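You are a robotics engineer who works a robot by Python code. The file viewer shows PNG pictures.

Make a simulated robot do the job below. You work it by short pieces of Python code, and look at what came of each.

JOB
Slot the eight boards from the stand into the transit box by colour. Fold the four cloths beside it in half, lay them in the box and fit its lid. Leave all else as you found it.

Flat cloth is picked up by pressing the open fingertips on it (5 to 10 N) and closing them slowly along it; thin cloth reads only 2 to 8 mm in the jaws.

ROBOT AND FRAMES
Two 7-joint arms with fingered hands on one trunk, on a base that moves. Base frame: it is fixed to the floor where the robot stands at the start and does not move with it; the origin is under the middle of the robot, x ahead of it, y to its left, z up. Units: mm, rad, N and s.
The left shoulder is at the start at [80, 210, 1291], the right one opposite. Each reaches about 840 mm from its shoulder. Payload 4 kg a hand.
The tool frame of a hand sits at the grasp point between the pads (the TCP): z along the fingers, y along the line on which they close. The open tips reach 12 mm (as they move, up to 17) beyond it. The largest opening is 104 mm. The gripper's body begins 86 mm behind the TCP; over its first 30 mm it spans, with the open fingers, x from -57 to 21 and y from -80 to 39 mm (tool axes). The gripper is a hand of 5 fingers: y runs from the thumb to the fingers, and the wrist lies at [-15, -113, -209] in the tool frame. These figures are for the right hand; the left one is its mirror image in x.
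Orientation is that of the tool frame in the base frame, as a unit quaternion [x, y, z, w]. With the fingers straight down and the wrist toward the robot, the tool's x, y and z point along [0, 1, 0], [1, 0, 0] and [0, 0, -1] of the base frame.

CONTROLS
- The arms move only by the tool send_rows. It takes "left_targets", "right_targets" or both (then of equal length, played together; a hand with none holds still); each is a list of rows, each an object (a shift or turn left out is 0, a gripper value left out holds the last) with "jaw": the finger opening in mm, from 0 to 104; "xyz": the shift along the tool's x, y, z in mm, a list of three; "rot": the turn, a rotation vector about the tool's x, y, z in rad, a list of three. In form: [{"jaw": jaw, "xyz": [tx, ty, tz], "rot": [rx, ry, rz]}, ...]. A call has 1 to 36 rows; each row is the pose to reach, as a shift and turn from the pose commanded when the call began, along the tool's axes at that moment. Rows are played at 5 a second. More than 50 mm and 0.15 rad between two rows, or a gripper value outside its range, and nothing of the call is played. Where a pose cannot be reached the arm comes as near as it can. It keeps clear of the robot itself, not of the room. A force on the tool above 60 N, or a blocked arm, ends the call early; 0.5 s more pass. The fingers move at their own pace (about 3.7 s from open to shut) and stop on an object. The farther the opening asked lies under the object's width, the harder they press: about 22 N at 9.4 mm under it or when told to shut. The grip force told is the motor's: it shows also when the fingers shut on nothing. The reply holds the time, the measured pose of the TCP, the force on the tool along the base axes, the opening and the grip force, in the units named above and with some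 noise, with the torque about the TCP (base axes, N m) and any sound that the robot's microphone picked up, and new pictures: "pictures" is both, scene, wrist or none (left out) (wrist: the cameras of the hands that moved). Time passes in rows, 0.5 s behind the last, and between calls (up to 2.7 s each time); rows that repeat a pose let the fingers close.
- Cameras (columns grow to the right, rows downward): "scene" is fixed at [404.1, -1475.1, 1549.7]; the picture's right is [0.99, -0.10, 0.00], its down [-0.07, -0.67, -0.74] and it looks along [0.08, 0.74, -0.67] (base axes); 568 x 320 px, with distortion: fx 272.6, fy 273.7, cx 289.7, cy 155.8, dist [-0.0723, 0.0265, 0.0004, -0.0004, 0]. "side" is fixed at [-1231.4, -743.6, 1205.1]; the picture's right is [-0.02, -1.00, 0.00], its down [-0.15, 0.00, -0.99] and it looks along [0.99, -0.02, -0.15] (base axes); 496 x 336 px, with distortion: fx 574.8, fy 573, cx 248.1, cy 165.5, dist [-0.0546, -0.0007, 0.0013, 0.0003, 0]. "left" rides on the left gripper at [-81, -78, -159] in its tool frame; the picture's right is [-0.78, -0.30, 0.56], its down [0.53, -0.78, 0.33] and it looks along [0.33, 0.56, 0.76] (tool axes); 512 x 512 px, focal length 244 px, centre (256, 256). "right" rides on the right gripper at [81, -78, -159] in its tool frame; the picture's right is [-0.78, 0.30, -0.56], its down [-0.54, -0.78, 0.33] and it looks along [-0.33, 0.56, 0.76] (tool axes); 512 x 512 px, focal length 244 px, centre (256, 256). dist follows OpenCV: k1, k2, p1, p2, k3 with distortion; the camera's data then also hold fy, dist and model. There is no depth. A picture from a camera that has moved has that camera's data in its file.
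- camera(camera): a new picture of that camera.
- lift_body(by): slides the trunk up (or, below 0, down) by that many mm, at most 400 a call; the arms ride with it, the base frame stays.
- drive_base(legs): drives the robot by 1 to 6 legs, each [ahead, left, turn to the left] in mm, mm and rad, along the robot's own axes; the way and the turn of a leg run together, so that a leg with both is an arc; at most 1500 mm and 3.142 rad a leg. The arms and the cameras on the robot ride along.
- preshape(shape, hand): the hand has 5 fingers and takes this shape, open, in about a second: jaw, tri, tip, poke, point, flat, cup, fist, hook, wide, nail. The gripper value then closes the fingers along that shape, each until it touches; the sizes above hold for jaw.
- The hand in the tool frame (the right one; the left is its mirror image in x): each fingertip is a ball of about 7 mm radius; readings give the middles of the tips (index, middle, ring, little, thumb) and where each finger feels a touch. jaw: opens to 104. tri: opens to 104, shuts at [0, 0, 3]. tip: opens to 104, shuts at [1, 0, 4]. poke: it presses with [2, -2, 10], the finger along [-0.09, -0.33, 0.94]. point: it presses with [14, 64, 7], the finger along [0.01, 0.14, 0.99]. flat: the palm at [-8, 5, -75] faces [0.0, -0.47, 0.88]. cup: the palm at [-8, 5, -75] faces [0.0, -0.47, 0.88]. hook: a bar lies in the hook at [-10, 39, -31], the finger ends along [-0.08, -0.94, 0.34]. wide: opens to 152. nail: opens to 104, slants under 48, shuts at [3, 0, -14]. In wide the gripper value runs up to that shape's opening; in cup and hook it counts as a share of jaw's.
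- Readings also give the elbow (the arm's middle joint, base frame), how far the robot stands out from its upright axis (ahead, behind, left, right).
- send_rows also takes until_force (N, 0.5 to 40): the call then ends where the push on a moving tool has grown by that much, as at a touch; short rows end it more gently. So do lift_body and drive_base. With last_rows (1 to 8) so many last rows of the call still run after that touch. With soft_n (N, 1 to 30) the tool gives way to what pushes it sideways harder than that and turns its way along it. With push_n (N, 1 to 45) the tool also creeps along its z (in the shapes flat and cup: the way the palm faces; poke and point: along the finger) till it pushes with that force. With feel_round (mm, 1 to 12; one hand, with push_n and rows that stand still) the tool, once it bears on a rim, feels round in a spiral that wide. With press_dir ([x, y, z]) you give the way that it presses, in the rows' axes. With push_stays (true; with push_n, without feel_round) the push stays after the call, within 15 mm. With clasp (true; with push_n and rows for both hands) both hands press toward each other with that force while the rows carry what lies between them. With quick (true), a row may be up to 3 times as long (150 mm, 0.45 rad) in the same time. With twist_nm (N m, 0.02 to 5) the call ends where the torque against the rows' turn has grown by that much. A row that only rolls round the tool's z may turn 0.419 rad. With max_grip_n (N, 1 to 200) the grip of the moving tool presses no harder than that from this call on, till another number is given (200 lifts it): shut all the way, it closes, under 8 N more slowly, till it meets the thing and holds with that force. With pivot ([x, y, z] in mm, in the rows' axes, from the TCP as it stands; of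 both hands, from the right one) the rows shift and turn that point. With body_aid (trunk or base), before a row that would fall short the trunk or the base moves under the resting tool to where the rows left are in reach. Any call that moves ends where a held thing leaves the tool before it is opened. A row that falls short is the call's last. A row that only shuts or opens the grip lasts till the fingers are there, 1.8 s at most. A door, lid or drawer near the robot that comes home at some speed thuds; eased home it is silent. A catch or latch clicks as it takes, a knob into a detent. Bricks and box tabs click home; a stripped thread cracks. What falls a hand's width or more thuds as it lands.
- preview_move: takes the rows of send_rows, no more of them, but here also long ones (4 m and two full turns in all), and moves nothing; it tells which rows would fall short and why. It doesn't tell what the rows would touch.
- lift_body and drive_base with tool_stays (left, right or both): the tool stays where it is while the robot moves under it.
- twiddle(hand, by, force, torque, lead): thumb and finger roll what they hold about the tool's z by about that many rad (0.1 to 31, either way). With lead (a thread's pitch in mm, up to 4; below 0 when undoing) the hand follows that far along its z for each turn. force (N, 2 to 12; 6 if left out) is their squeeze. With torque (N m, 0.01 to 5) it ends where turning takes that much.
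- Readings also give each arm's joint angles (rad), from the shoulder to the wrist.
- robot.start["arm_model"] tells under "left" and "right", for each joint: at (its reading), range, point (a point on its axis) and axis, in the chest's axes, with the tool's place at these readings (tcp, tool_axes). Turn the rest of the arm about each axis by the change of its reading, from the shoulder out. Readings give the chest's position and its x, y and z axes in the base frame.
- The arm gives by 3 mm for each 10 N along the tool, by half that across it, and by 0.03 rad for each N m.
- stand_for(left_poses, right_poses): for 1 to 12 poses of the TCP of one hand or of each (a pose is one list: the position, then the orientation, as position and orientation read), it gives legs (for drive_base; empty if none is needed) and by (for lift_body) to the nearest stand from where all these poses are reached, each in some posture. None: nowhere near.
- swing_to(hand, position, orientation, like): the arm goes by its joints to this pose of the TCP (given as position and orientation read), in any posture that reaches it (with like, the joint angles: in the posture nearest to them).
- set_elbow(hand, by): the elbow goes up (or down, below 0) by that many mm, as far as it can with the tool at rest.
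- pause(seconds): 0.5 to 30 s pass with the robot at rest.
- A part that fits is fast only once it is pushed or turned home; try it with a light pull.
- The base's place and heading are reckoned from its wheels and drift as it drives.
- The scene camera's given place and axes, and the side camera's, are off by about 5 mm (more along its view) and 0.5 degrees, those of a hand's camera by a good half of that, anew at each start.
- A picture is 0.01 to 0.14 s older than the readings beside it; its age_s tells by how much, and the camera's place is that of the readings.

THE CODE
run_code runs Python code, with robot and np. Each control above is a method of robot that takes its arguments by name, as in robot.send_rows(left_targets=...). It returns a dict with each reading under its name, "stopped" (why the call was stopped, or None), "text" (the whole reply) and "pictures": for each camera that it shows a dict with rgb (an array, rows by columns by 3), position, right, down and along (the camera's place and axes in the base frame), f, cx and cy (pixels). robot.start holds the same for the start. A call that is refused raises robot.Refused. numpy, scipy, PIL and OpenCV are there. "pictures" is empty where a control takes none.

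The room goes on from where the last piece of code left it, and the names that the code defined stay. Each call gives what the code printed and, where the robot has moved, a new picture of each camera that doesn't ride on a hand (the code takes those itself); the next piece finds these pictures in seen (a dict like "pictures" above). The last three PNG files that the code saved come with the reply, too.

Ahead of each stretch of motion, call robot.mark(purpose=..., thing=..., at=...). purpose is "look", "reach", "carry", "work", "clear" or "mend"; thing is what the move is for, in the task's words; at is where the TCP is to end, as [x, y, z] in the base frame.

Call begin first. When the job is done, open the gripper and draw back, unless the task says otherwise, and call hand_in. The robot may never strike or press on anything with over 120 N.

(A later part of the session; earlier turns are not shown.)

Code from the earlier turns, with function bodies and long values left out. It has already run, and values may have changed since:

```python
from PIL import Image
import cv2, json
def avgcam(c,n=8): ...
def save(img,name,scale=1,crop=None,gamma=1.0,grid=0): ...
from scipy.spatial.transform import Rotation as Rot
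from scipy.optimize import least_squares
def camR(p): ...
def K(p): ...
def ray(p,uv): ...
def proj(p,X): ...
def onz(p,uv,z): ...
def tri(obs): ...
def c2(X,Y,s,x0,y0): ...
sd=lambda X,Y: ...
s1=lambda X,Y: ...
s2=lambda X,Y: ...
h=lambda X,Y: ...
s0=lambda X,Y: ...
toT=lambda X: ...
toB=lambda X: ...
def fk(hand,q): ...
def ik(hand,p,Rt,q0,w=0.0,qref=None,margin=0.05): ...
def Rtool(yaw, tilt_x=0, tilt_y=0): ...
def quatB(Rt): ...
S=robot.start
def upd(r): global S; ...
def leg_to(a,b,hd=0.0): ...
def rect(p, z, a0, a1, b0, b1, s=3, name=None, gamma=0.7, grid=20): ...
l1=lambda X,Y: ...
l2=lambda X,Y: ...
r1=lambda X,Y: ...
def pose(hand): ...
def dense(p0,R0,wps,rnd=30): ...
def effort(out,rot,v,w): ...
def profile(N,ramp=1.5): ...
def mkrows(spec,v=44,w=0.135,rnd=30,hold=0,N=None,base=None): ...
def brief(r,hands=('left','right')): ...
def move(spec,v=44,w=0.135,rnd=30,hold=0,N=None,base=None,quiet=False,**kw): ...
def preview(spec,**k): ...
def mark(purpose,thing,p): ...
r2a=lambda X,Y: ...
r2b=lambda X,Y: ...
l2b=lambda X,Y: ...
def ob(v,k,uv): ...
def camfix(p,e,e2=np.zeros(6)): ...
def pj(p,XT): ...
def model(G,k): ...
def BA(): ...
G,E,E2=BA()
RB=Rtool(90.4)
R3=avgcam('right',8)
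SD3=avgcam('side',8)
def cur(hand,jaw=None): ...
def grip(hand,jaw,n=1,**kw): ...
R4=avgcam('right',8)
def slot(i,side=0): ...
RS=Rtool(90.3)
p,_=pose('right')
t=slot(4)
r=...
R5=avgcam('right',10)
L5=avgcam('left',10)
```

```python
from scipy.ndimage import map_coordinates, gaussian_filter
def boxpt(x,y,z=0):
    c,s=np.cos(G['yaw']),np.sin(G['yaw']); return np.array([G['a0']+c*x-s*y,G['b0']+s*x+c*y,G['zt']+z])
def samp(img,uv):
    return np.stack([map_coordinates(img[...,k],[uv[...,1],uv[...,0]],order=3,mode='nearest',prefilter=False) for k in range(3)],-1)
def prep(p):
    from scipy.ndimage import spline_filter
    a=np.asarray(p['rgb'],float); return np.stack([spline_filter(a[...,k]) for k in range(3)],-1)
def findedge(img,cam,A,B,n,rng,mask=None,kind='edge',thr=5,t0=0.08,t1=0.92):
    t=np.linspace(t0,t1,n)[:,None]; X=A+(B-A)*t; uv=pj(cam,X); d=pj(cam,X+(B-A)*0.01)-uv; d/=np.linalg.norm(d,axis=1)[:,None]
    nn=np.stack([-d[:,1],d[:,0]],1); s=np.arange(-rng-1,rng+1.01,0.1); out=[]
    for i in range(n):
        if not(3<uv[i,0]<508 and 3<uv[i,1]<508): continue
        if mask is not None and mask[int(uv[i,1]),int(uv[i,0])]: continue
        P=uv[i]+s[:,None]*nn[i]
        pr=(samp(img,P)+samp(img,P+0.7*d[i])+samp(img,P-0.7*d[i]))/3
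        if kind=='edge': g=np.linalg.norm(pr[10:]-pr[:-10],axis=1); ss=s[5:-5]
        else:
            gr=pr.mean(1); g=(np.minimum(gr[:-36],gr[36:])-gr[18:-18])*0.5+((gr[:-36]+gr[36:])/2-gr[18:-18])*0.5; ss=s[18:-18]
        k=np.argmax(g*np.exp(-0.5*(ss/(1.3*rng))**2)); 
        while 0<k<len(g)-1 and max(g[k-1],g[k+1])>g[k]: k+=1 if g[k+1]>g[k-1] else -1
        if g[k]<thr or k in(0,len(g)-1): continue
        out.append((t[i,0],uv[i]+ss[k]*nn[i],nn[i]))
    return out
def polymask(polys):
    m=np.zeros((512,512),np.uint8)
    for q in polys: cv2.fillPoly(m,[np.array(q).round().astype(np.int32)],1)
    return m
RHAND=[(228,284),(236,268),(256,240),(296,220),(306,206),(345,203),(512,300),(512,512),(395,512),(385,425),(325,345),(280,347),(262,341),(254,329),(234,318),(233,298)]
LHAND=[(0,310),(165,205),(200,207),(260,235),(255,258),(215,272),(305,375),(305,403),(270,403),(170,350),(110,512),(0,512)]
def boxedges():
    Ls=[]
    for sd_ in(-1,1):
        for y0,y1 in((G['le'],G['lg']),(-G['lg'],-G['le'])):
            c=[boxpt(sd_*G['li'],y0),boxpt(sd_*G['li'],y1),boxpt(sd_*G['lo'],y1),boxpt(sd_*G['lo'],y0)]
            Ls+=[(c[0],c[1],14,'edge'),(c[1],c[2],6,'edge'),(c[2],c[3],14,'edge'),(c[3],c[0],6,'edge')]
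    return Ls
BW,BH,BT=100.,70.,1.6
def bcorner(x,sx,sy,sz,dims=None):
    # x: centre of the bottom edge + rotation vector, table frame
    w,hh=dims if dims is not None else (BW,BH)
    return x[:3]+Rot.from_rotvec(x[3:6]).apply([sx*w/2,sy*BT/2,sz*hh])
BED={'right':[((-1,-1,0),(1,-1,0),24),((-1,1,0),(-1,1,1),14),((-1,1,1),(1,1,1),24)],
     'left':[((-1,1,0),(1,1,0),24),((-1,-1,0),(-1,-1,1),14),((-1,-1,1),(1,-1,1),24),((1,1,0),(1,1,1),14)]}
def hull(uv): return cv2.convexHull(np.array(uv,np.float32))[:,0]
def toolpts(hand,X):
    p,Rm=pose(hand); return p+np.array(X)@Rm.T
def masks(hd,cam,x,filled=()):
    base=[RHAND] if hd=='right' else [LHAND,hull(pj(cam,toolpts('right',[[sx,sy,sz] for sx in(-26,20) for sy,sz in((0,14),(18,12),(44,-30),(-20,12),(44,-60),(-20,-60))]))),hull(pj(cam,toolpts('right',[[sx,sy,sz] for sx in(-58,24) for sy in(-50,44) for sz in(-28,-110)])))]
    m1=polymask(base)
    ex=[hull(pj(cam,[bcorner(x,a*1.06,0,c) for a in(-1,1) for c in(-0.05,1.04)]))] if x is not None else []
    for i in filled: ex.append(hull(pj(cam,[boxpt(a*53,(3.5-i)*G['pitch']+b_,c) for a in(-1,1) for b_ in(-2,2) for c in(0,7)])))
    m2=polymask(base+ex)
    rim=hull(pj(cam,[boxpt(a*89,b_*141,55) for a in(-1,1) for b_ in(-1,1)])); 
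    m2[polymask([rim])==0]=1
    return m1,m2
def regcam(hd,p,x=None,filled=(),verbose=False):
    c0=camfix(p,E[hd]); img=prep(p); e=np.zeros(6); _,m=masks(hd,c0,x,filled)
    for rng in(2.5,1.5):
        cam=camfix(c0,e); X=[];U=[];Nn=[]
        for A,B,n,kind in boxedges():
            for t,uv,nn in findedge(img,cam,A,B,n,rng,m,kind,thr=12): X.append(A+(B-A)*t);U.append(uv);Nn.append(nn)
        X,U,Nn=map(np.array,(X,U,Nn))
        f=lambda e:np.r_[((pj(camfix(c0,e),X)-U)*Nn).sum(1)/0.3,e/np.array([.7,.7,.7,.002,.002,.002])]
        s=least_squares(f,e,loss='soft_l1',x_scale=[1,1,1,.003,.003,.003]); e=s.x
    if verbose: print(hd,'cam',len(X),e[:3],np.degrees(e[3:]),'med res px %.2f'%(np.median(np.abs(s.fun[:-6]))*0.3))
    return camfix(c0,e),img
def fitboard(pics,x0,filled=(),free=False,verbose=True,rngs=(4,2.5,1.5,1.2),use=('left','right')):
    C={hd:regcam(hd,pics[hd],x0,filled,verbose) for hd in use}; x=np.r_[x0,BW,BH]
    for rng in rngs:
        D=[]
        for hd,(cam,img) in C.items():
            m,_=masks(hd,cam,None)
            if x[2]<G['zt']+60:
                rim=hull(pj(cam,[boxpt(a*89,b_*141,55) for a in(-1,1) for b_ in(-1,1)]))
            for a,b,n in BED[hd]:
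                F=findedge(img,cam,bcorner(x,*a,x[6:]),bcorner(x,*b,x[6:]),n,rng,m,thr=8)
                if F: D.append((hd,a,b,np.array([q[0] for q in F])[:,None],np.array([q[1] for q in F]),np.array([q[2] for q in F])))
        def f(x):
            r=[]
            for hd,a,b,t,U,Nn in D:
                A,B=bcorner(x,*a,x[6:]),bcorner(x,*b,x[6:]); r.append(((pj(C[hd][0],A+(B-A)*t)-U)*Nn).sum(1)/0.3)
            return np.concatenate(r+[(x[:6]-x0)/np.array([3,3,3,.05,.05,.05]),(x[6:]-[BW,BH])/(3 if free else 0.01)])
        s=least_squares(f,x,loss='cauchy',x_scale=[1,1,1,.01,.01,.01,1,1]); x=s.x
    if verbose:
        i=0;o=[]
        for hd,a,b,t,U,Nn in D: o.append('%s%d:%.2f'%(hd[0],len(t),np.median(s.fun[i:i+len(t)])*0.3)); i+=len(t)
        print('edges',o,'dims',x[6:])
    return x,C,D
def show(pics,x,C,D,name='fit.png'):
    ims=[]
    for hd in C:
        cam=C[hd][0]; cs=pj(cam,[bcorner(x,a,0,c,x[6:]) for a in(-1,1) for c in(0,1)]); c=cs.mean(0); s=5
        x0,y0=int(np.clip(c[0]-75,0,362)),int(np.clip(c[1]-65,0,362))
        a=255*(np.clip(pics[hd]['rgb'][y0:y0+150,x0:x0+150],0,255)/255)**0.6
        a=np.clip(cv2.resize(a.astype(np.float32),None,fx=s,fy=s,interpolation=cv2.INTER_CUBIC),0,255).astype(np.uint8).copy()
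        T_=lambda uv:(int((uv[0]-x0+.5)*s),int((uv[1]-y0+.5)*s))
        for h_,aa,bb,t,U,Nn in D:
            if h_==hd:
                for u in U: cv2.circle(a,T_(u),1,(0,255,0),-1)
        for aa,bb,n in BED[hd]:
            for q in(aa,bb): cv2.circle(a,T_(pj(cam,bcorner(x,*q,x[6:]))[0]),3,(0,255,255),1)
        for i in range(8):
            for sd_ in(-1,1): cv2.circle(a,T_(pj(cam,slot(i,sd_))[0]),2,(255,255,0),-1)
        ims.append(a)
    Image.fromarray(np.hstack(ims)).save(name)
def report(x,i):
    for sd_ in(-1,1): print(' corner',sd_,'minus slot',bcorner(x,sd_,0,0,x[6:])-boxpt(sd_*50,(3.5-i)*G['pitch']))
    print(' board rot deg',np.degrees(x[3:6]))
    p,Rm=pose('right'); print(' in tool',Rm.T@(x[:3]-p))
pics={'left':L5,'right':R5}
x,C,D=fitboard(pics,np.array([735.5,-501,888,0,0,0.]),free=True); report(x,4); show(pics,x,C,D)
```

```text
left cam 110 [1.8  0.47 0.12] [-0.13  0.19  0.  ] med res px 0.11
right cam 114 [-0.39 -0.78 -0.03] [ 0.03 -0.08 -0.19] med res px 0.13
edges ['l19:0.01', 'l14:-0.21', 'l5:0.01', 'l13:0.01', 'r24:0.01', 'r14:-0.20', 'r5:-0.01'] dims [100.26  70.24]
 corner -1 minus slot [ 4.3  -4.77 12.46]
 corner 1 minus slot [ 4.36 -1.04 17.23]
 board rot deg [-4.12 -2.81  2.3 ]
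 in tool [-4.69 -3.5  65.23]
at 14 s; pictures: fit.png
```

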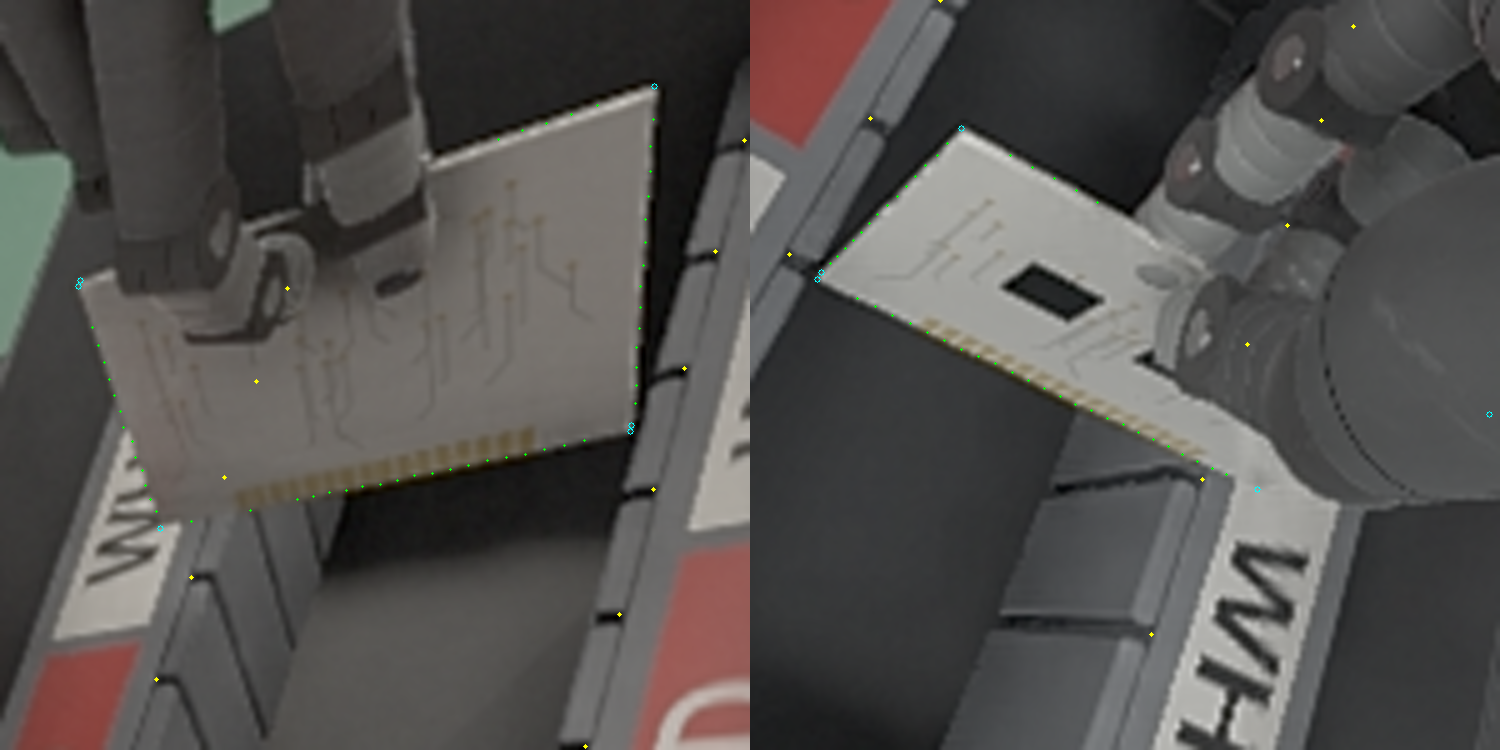

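```python
BW,BH=100.,70.
def tool_for(x,i,dz,off=(0,0)):
    p,Rm=pose('right'); Rb=Rot.from_rotvec(x[3:6]).as_matrix(); Rd=Rot.from_euler('z',G['yaw']).as_matrix()
    dR=Rd@Rb.T; tgt=boxpt(off[0],(3.5-i)*G['pitch']+off[1],dz)
    return tgt+dR@(p-x[:3]),dR@Rm
def inhand(x):
    p,Rm=pose('right'); return Rm.T@(x[:3]-p),Rm.T@Rot.from_rotvec(x[3:6]).as_matrix()
def predict(ih):
    p,Rm=pose('right'); return np.r_[p+Rm@ih[0],Rot.from_matrix(Rm@ih[1]).as_rotvec()]
def measure(ih,i,filled=(),n=6,**k):
    pics={hd:avgcam(hd,n) for hd in('left','right')}
    x,C,D=fitboard(pics,predict(ih),filled,**k); report(x,i); show(pics,x,C,D); return x
ih=inhand(x); IH0=ih
pt,Rt=tool_for(x,4,4)
r=move({'right':[(pt,Rt)]},v=6,w=0.04); print(S['right_fingertips'])
x=measure(ih,4)
```

```text
t=15.6 stopped=None
 right p=[ 731.8 -502.5  943.9] y=[0.031, 0.997, 0.066] z=[-0.04, 0.068, -0.997] F=[-0.3  0.2  0.1] gap=0.0 grip=21.9
   right_touch: [[8.1, 0.4, 4.9], [-13.7, 0.7, 2.6], -, -, [-1.9, -1.9, 2.8]] | right joints allow a turn about the tool's z of: [2.443, -2.094]
[[7.8, 5.0, 4.2], [-13.8, 5.5, 3.5], [-25.8, -5.7, -65.3], [-36.6, -5.5, -70.3], [-1.4, -4.9, 3.4]]
left cam 109 [ 1.73  0.29 -0.03] [-0.1   0.19 -0.01] med res px 0.13
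right cam 113 [-0.38 -0.65 -0.14] [ 0.03 -0.06 -0.19] med res px 0.17
edges ['l23:0.01', 'l14:-0.20', 'l4:-0.15', 'l14:0.15', 'r24:0.00', 'r14:-0.20', 'r5:0.11'] dims [100.  70.]
 corner -1 minus slot [ 0.61 -0.19  4.17]
 corner 1 minus slot [ 0.6  -1.76  4.77]
 board rot deg [-0.71 -0.34 -0.63]
 in tool [-4.49 -3.84 65.44]
at 16 s; pictures: scene, side, fit.png
```

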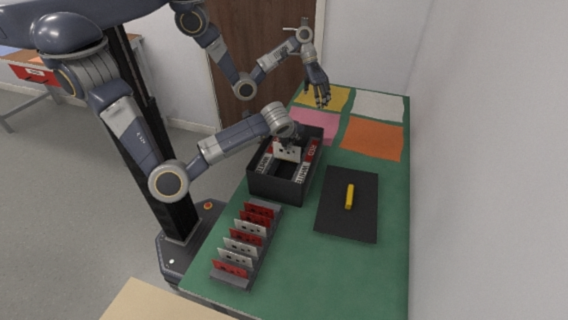

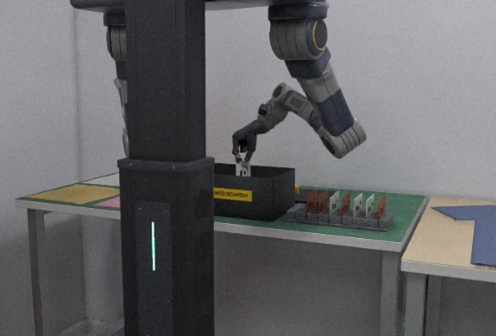

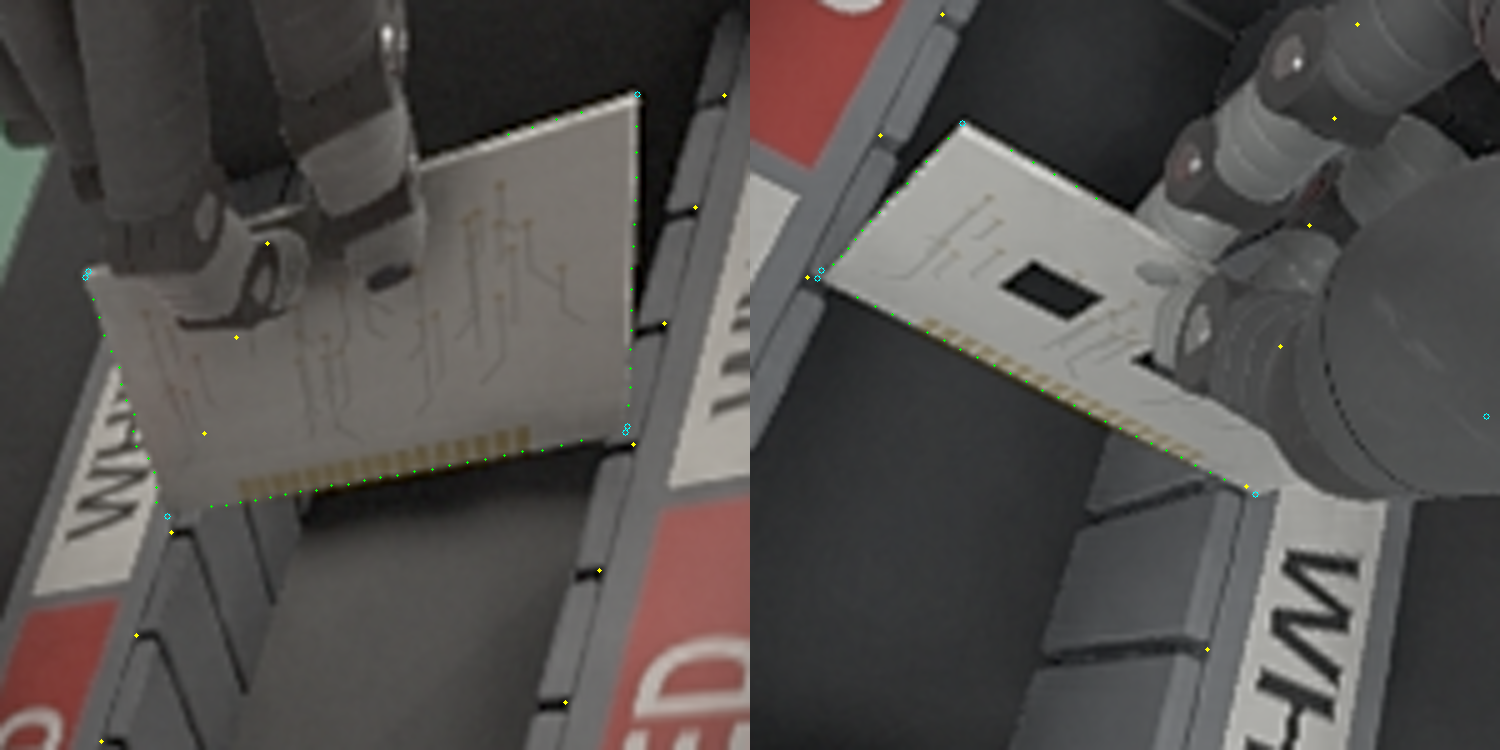

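```python
ih=inhand(x)
pt,Rt=tool_for(x,4,2)
print(pt-pose('right')[0])
r=move({'right':[(pt,Rt)]},N=1); print(S['right_fingertips'])
x=measure(ih,4)
```

```text
[-0.21  0.14 -2.47]
t=16.1 stopped=None
 right p=[ 731.4 -502.5  941. ] y=[0.021, 0.996, 0.083] z=[-0.05, 0.084, -0.995] F=[0.5 1.4 0.1] gap=0.0 grip=22.1
   right_touch: [[8.3, 0.8, 3.5], [-14.2, 1.0, 2.3], -, -, [-2.3, -1.0, 2.7]] | right joints allow a turn about the tool's z of: [2.443, -2.094]
[[7.8, 5.0, 4.2], [-13.4, 4.9, 2.9], [-25.8, -5.7, -65.3], [-36.6, -5.5, -70.3], [-1.4, -4.9, 3.4]]
left cam 110 [ 1.84  0.42 -0.02] [-0.11  0.2  -0.01] med res px 0.12
right cam 113 [-0.7  -0.73 -0.13] [ 0.07 -0.08 -0.19] med res px 0.13
edges ['l23:0.08', 'l14:-0.22', 'l4:-0.23', 'l12:0.10', 'r24:-0.01', 'r14:-0.18', 'r5:0.13'] dims [100.  70.]
 corner -1 minus slot [-0.19  0.45  1.52]
 corner 1 minus slot [-0.19 -0.67  1.67]
 board rot deg [ 0.13 -0.09 -0.37]
 in tool [-4.7  -4.01 65.39]
at 16 s; pictures: scene, side, fit.png
```

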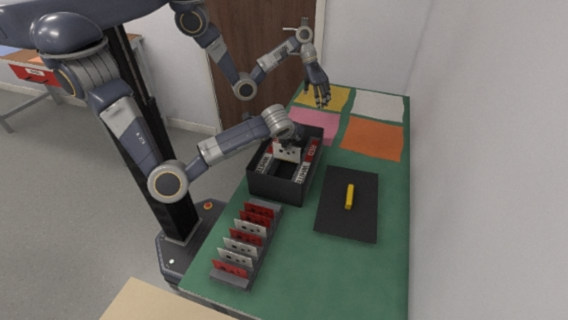

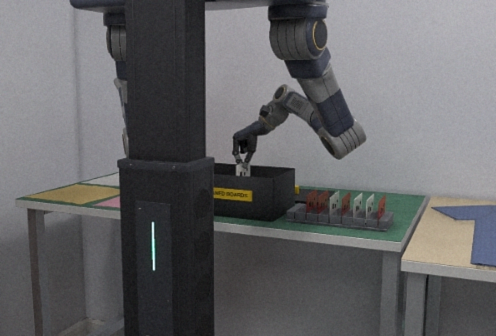

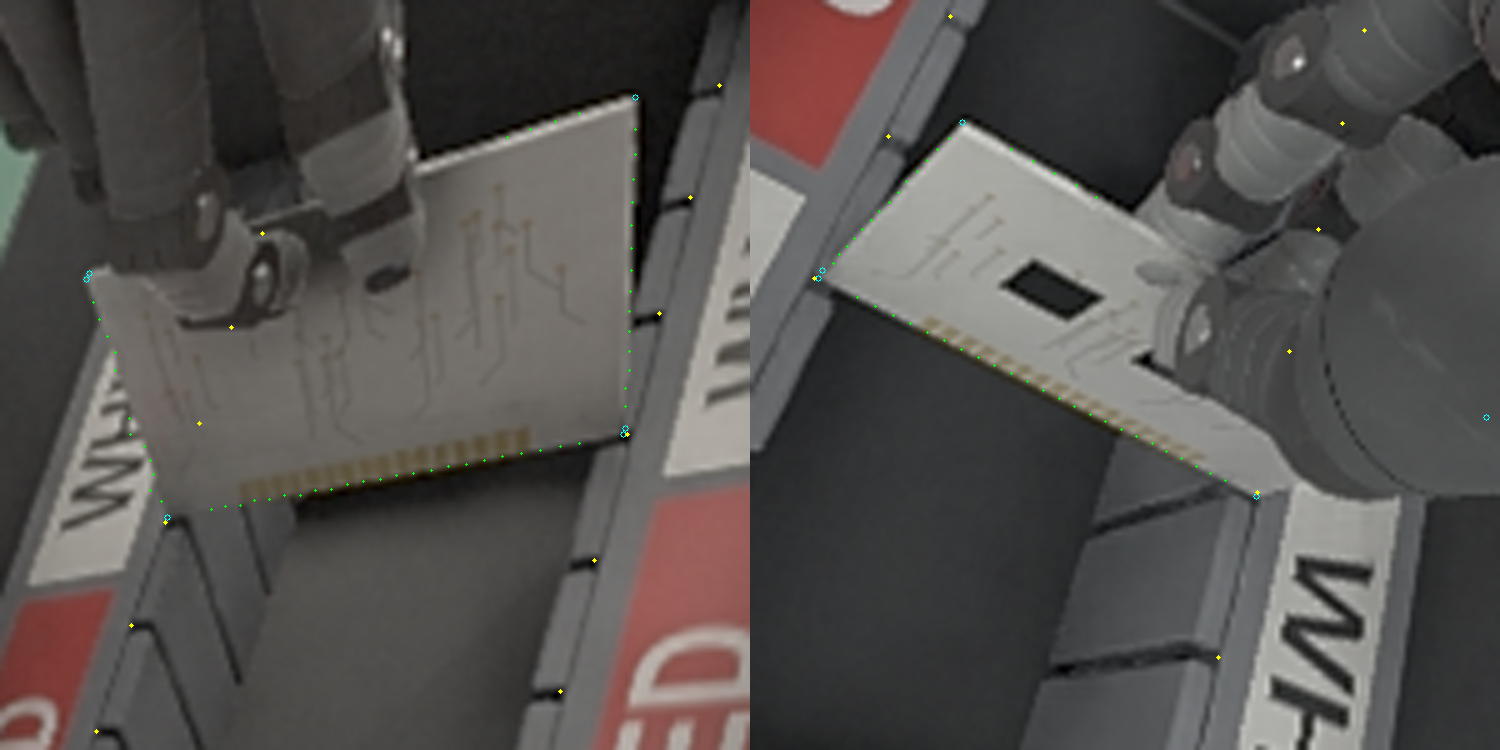

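```python
def rowsfrom(hand,wps):
    p0,R0=pose(hand); rows=[]
    for w in wps:
        row={'xyz':(R0.T@(np.array(w[0])-p0)).round(2).tolist(),'rot':Rot.from_matrix(R0.T@w[1]).as_rotvec().round(5).tolist()}
        if len(w)>2 and w[2] is not None: row['jaw']=float(w[2])
        rows.append(row)
    return rows
ih=inhand(x)
r=upd(robot.send_rows(right_targets=rowsfrom('right',[tool_for(x,4,dz) for dz in(1.2,0,-2,-5,-10,-15)]),until_force=6)); brief(r,['right']); print(S['right_fingertips'])
x=measure(ih,4)
```

```text
t=17.8 stopped=None
 right p=[ 731.4 -502.   924.4] y=[0.007, 0.997, 0.083] z=[-0.052, 0.083, -0.995] F=[-0.4  0.1  0.4] gap=0.0 grip=22.0
   right_touch: [[8.0, 1.1, 3.6], [-7.7, 1.0, 3.5], -, -, [-1.3, 0.7, 3.3]] | right joints allow a turn about the tool's z of: [2.618, -2.094]
[[7.8, 5.0, 4.2], [-8.2, 6.6, 4.2], [-25.8, -5.7, -65.3], [-36.6, -5.5, -70.3], [-1.2, -4.6, 2.8]]
left cam 110 [ 1.86  0.37 -0.05] [-0.11  0.21 -0.01] med res px 0.12
right cam 113 [-0.35 -0.83 -0.03] [ 0.06 -0.11 -0.16] med res px 0.12
edges ['l5:0.13', 'l14:-0.16', 'l5:-0.00', 'l12:-0.10', 'r24:0.01', 'r14:-0.13', 'r6:0.04'] dims [100.  70.]
 corner -1 minus slot [ -1.47  -0.95 -14.72]
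 corner 1 minus slot [ -1.49   0.36 -14.56]
 board rot deg [-0.61 -0.1   1.02]
 in tool [-3.53 -4.73 65.03]
at 18 s; pictures: scene, side, fit.png
```

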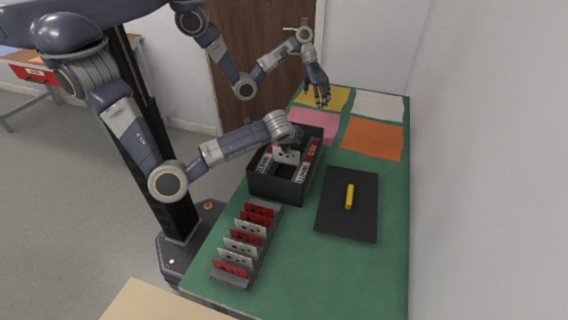

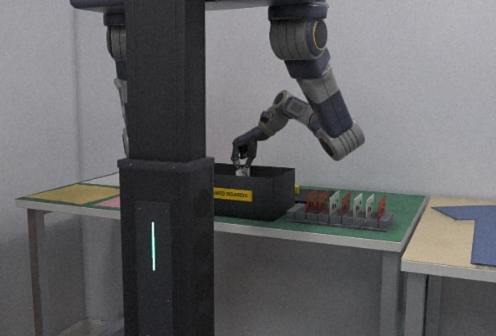

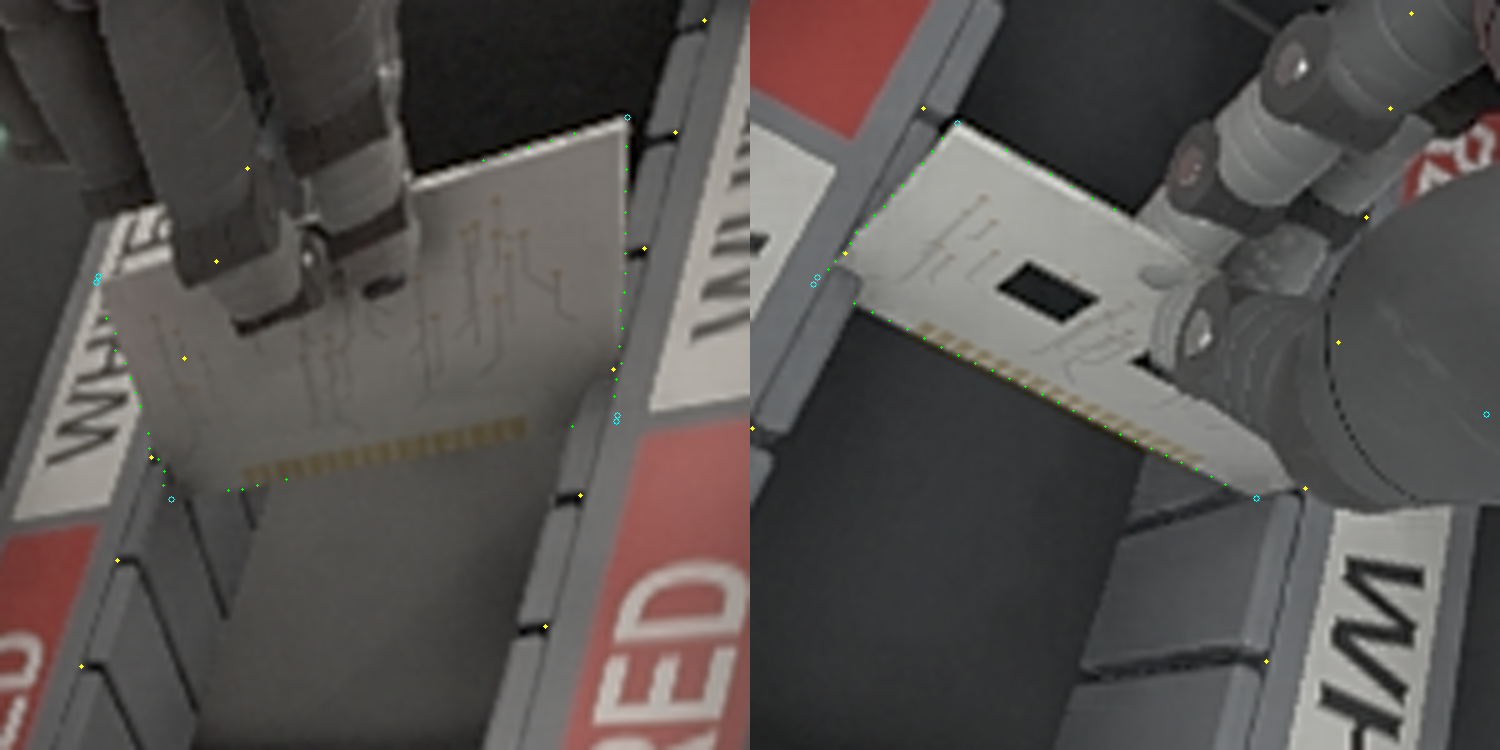

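```python
ih=inhand(x); p,Rm=pose('right')
wps=[(p+np.array([1.2,0.3,-d]),Rm) for d in(6,14,22,30,38,44,48,51,54,56,58)]
r=upd(robot.send_rows(right_targets=rowsfrom('right',wps),until_force=5)); brief(r,['right']); print(S['right_fingertips'])
R6=avgcam('right',4);L6=avgcam('left',4)
save(R6['rgb'],'right.png',5,(140,200,340,380),0.6,20)
save(L6['rgb'],'left.png',4,(255,0,512,230),0.6,10)
```

```text
t=20.8 stopped=None
 right p=[ 733.1 -501.8  868.7] y=[0.009, 0.997, 0.083] z=[-0.05, 0.083, -0.995] F=[-0.9 -2.2  2.8] gap=0.0 grip=22.4
   right_touch: [[9.0, 0.5, 3.7], [-9.5, 1.4, 2.7], -, -, [0.6, -1.7, 3.3]] | right joints allow a turn about the tool's z of: [3.491, -1.396]
[[9.0, 5.6, 4.0], [-9.0, 6.3, 2.4], [-25.8, -5.7, -65.3], [-36.6, -5.5, -70.3], [-0.1, -5.0, 2.7]]
at 21 s; pictures: scene, side, right.png, left.png
```

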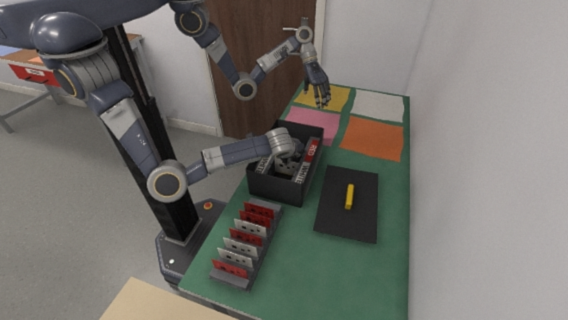

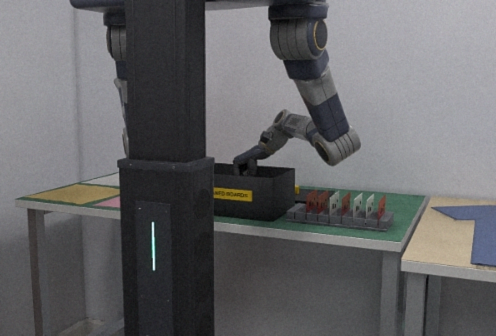

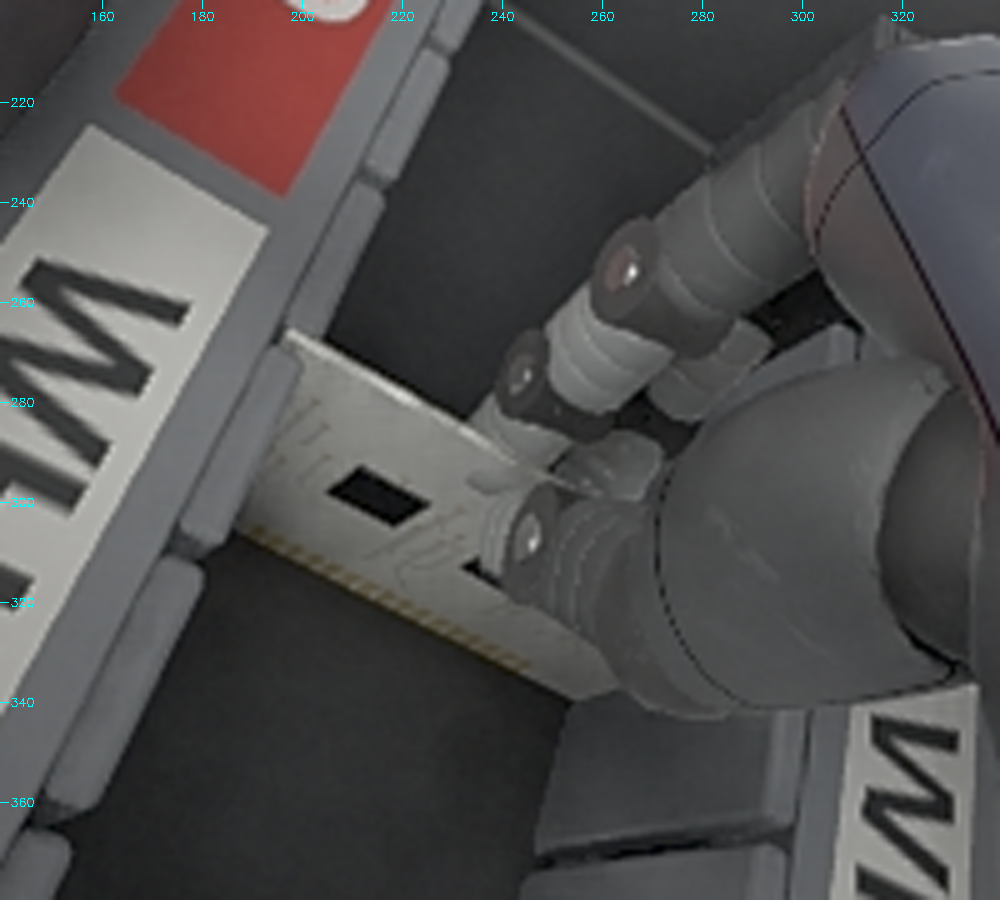

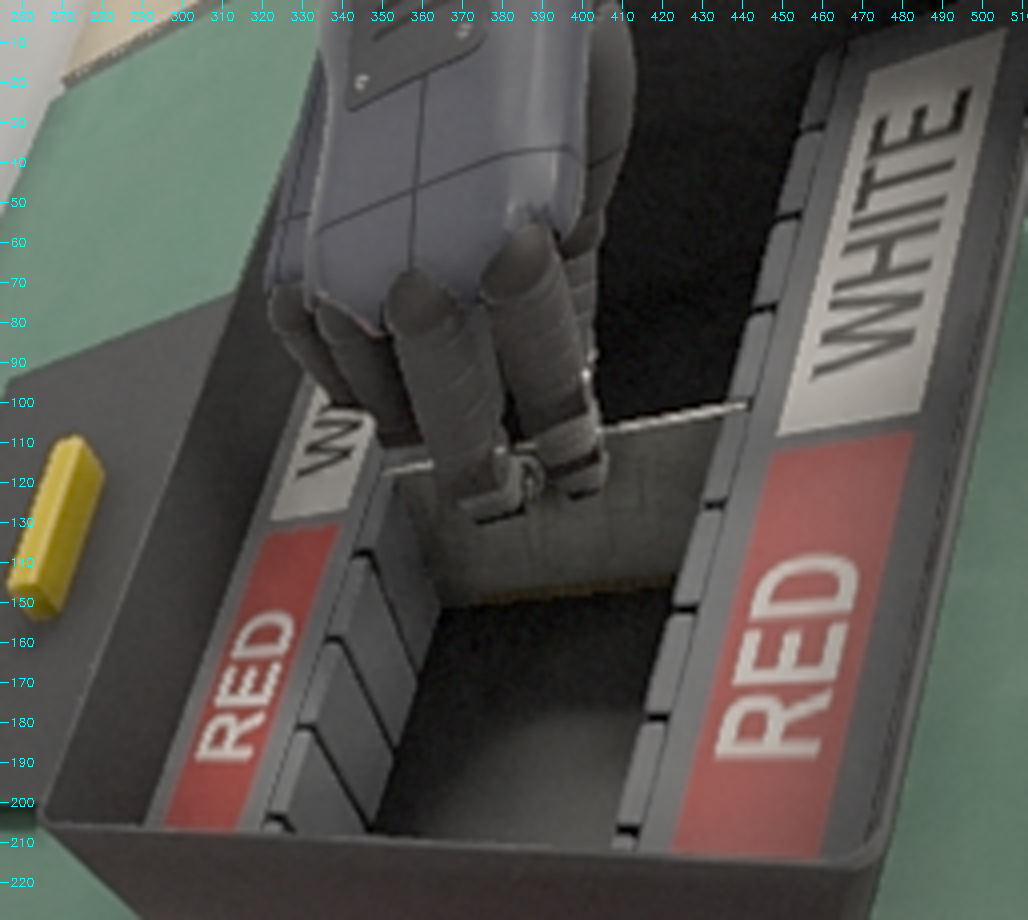

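```python
FILLED=[4]
def brd(i):
    x_,y_=0,-i*G['bp']; c,s=np.cos(G['byaw']),np.sin(G['byaw'])
    return np.array([G['ba']+c*x_-s*y_,G['bb']+s*x_+c*y_,G['bz']])
RG=Rtool(90.2,-3); print(RG[:,2])
def release_and_reach(k,base,name,open_=15,zg=873.5,RG_=None):
    RG_=RG if RG_ is None else RG_
    p,Rm=base; t=brd(k)
    mark('clear','board in its slot',(p[0],p[1],962))
    rows0=[{'jaw':open_}]
    wp=[((p[0],p[1],max(p[2]+20,965)),Rm,open_),((t[0],t[1],965),RG_,15),((t[0],t[1],zg+14),RG_,15),((t[0],t[1],zg),RG_,15)]
    rows=mkrows({'right':wp},v=42,rnd=[30,35,0,0],base={'right':base})['right_targets']
    r=upd(robot.send_rows(right_targets=rows0)); 
    mark('reach',name,(t[0],t[1],zg))
    r=move({'right':wp},v=42,rnd=[30,35,0,0]); return r
r=release_and_reach(1,pose('right'),'red board')
R7=avgcam('right',4);L7=avgcam('left',4)
save(R7['rgb'],'right.png',5,(140,200,340,380),0.6,20)
save(L7['rgb'],'left.png',4,(255,0,512,230),0.6,10)
```

```text
[-0.    0.05 -1.  ]
t=25.4 stopped=None
 right p=[ 716.4 -722.5  871.8] y=[-0.002, 0.999, 0.053] z=[-0.001, 0.053, -0.999] F=[0.5 0.4 0.3] gap=16.3 grip=0.0
   right joints allow a turn about the tool's z of: [3.142, -2.269]
at 25 s; pictures: scene, side, right.png, left.png
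```

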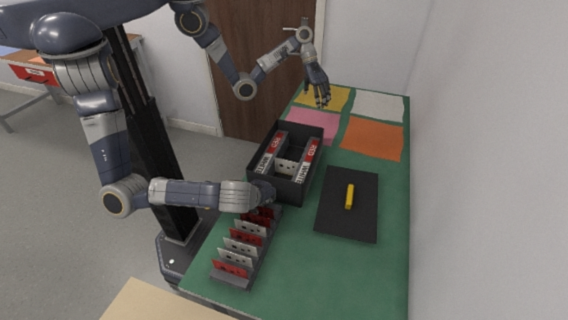

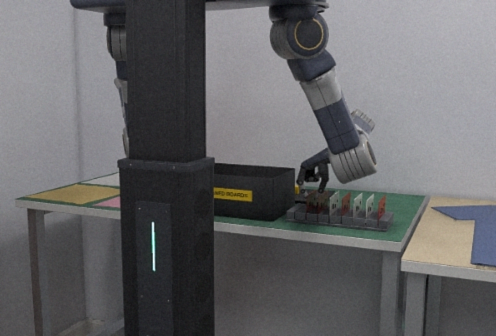

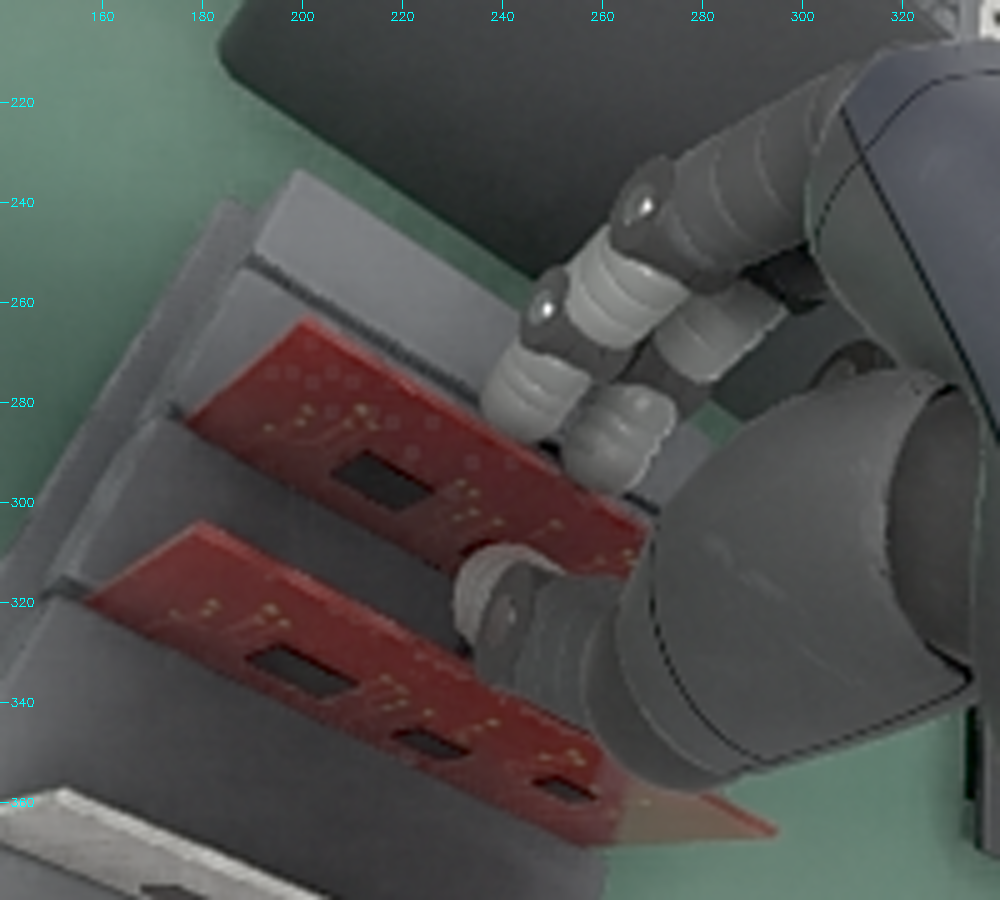

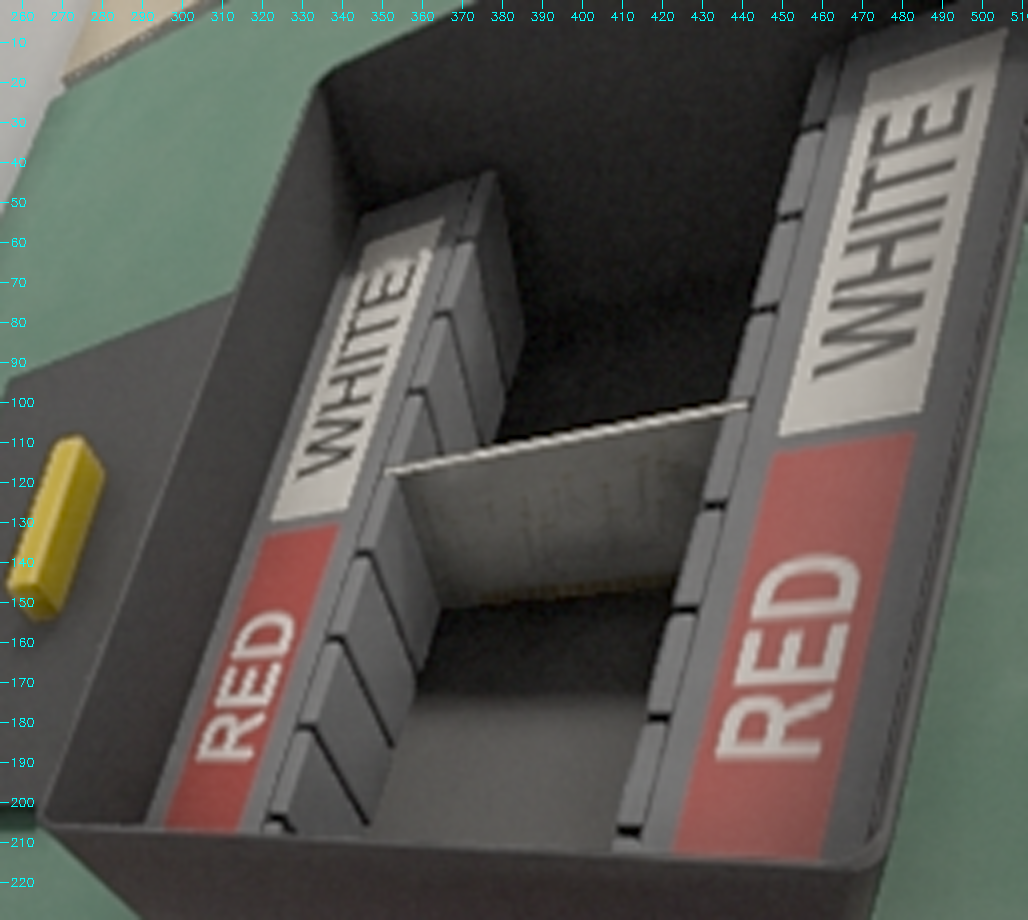

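```python
def pick_and_carry(k,i,name,ih,force=10,dz=7,zg=873.0,RG_=None):
    t=brd(k); RG_=RG if RG_ is None else RG_
    r=upd(robot.send_rows(right_targets=rowsfrom('right',[((t[0],t[1],zg),RG_,0)]),max_grip_n=force)); brief(r,['right']); print(S['right_fingertips'])
    if 'right_touch' not in r['text']: print('NO TOUCH'); return None
    p,Rm=pose('right'); Rd=Rot.from_euler('z',G['yaw']).as_matrix()@ih[1].T
    pt=boxpt(0,(3.5-i)*G['pitch'],dz)-Rd@ih[0]
    mark('carry',name,(pt[0],pt[1],870))
    r=move({'right':[((p[0],p[1],915),Rm),((p[0],p[1],1016),Rm),((pt[0],pt[1],1016),Rd),(pt,Rd)]},rnd=[5,28,35,0],v=40)
    print(S['right_fingertips']); return r
Rb0=Rot.from_euler('z',G['yaw']).as_matrix()
IH=(np.array([-1,-3.4,64.8]),RG.T@Rot.from_euler('z',0.2,degrees=True).as_matrix())
r=pick_and_carry(1,3,'red board',IH)
x=measure(IH,3,FILLED,rngs=(6,4,2.5,1.5,1.2))
```

```text
t=26.1 stopped=None
 right p=[ 717.3 -720.5  873.9] y=[-0.002, 0.999, 0.053] z=[-0.001, 0.053, -0.999] F=[ 1.1 -0.4 -0.1] gap=4.4 grip=0.0
   right joints allow a turn about the tool's z of: [3.142, -2.269]
[[9.0, 8.1, 4.1], [-9.5, 9.2, 3.3], [-25.2, -7.5, -56.1], [-35.4, -7.8, -62.3], [0.6, -9.5, 3.2]]
NO TOUCH
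left cam 134 [ 1.51  0.7  -0.33] [-0.11  0.2   0.03] med res px 0.12
right cam 78 [-0.03 -1.28  0.74] [ 0.13  0.02 -0.1 ] med res px 0.33
edges ['l4:0.01', 'r17:0.01', 'r14:-0.00', 'r5:0.01'] dims [100.  70.]
 corner -1 minus slot [ -12.75 -244.65  -66.16]
 corner 1 minus slot [ -12.76 -244.23  -64.4 ]
 board rot deg [ 2.28 -1.    0.54]
 in tool [-2.88  4.61 65.77]
at 26 s; pictures: scene, side, fit.png
```

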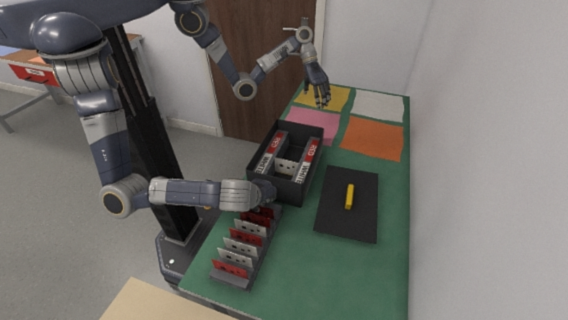

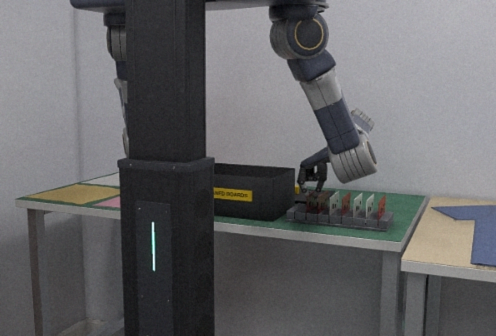

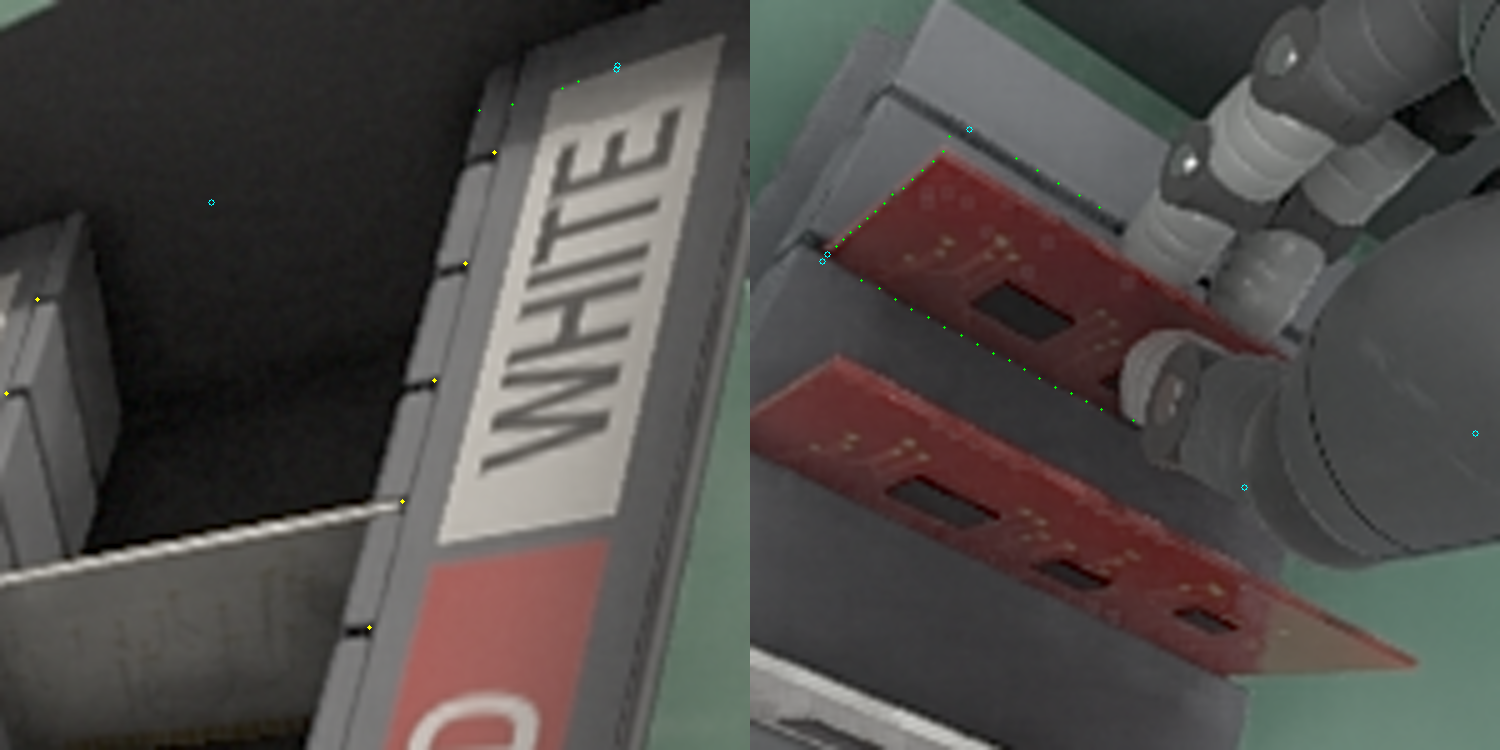

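```python
def pick_and_carry(k,i,name,ih,force=10,dz=7,n=1):
    r=upd(robot.send_rows(right_targets=[{'jaw':0}]*n,max_grip_n=force)); brief(r,['right']); print(S['right_fingertips'])
    if 'right_touch' not in r['text'] or S['right_grasp_force']<0.6*force: print('NO TOUCH'); return None
    p,Rm=pose('right'); Rd=Rot.from_euler('z',G['yaw']).as_matrix()@ih[1].T
    pt=boxpt(0,(3.5-i)*G['pitch'],dz)-Rd@ih[0]
    mark('carry',name,(pt[0],pt[1],870))
    r=move({'right':[((p[0],p[1],915),Rm),((p[0],p[1],1016),Rm),((pt[0],pt[1],1016),Rd),(pt,Rd)]},rnd=[5,28,35,0],v=40)
    print(S['right_fingertips']); return r
r=pick_and_carry(1,3,'red board',IH)
if r: x=measure(IH,3,FILLED,rngs=(6,4,2.5,1.5,1.2))
```

```text
t=26.8 stopped=None
 right p=[ 717.5 -720.8  873.2] y=[-0.002, 0.999, 0.053] z=[-0.001, 0.053, -0.999] F=[ 1.3 -0.6  0. ] gap=0.3 grip=10.3
   right_touch: [[7.6, 0.6, 4.0], [-9.3, 0.7, 3.0], -, -, [-0.1, 0.1, 3.0]] | right joints allow a turn about the tool's z of: [3.142, -2.269]
[[8.1, 6.3, 4.3], [-8.6, 7.0, 3.6], [-25.1, -7.0, -57.7], [-37.4, -8.0, -65.2], [-0.3, -6.1, 2.5]]
t=30.4 stopped=None
 right p=[ 730.2 -467.4  945.8] y=[-0.01, 0.999, 0.048] z=[0.004, 0.048, -0.999] F=[-0.  -0.7 -0.7] gap=0.0 grip=9.6
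   right_touch: [[7.9, -0.1, 3.7], [-9.3, 0.6, 2.8], -, -, [0.1, -1.0, 2.2]] | right joints allow a turn about the tool's z of: [2.443, -1.745]
[[7.4, 4.7, 3.3], [-8.7, 6.0, 4.2], [-24.7, -3.6, -65.0], [-36.9, -4.3, -70.2], [0.2, -6.0, 2.3]]
left cam 103 [1.58 0.29 0.08] [-0.09  0.17  0.  ] med res px 0.12
right cam 116 [-0.3  -0.95 -0.18] [ 0.07 -0.05 -0.18] med res px 0.15
edges ['l17:0.12', 'l13:0.27', 'l5:0.03', 'l13:-0.21', 'r24:0.00', 'r14:-0.04', 'r5:0.12'] dims [100.  70.]
 corner -1 minus slot [-3.78 -2.7   7.15]
 corner 1 minus slot [-3.86  0.68  5.92]
 board rot deg [-1.93  0.67  2.22]
 in tool [ 1.51 -4.75 65.36]
at 30 s; pictures: scene, side, fit.png
```

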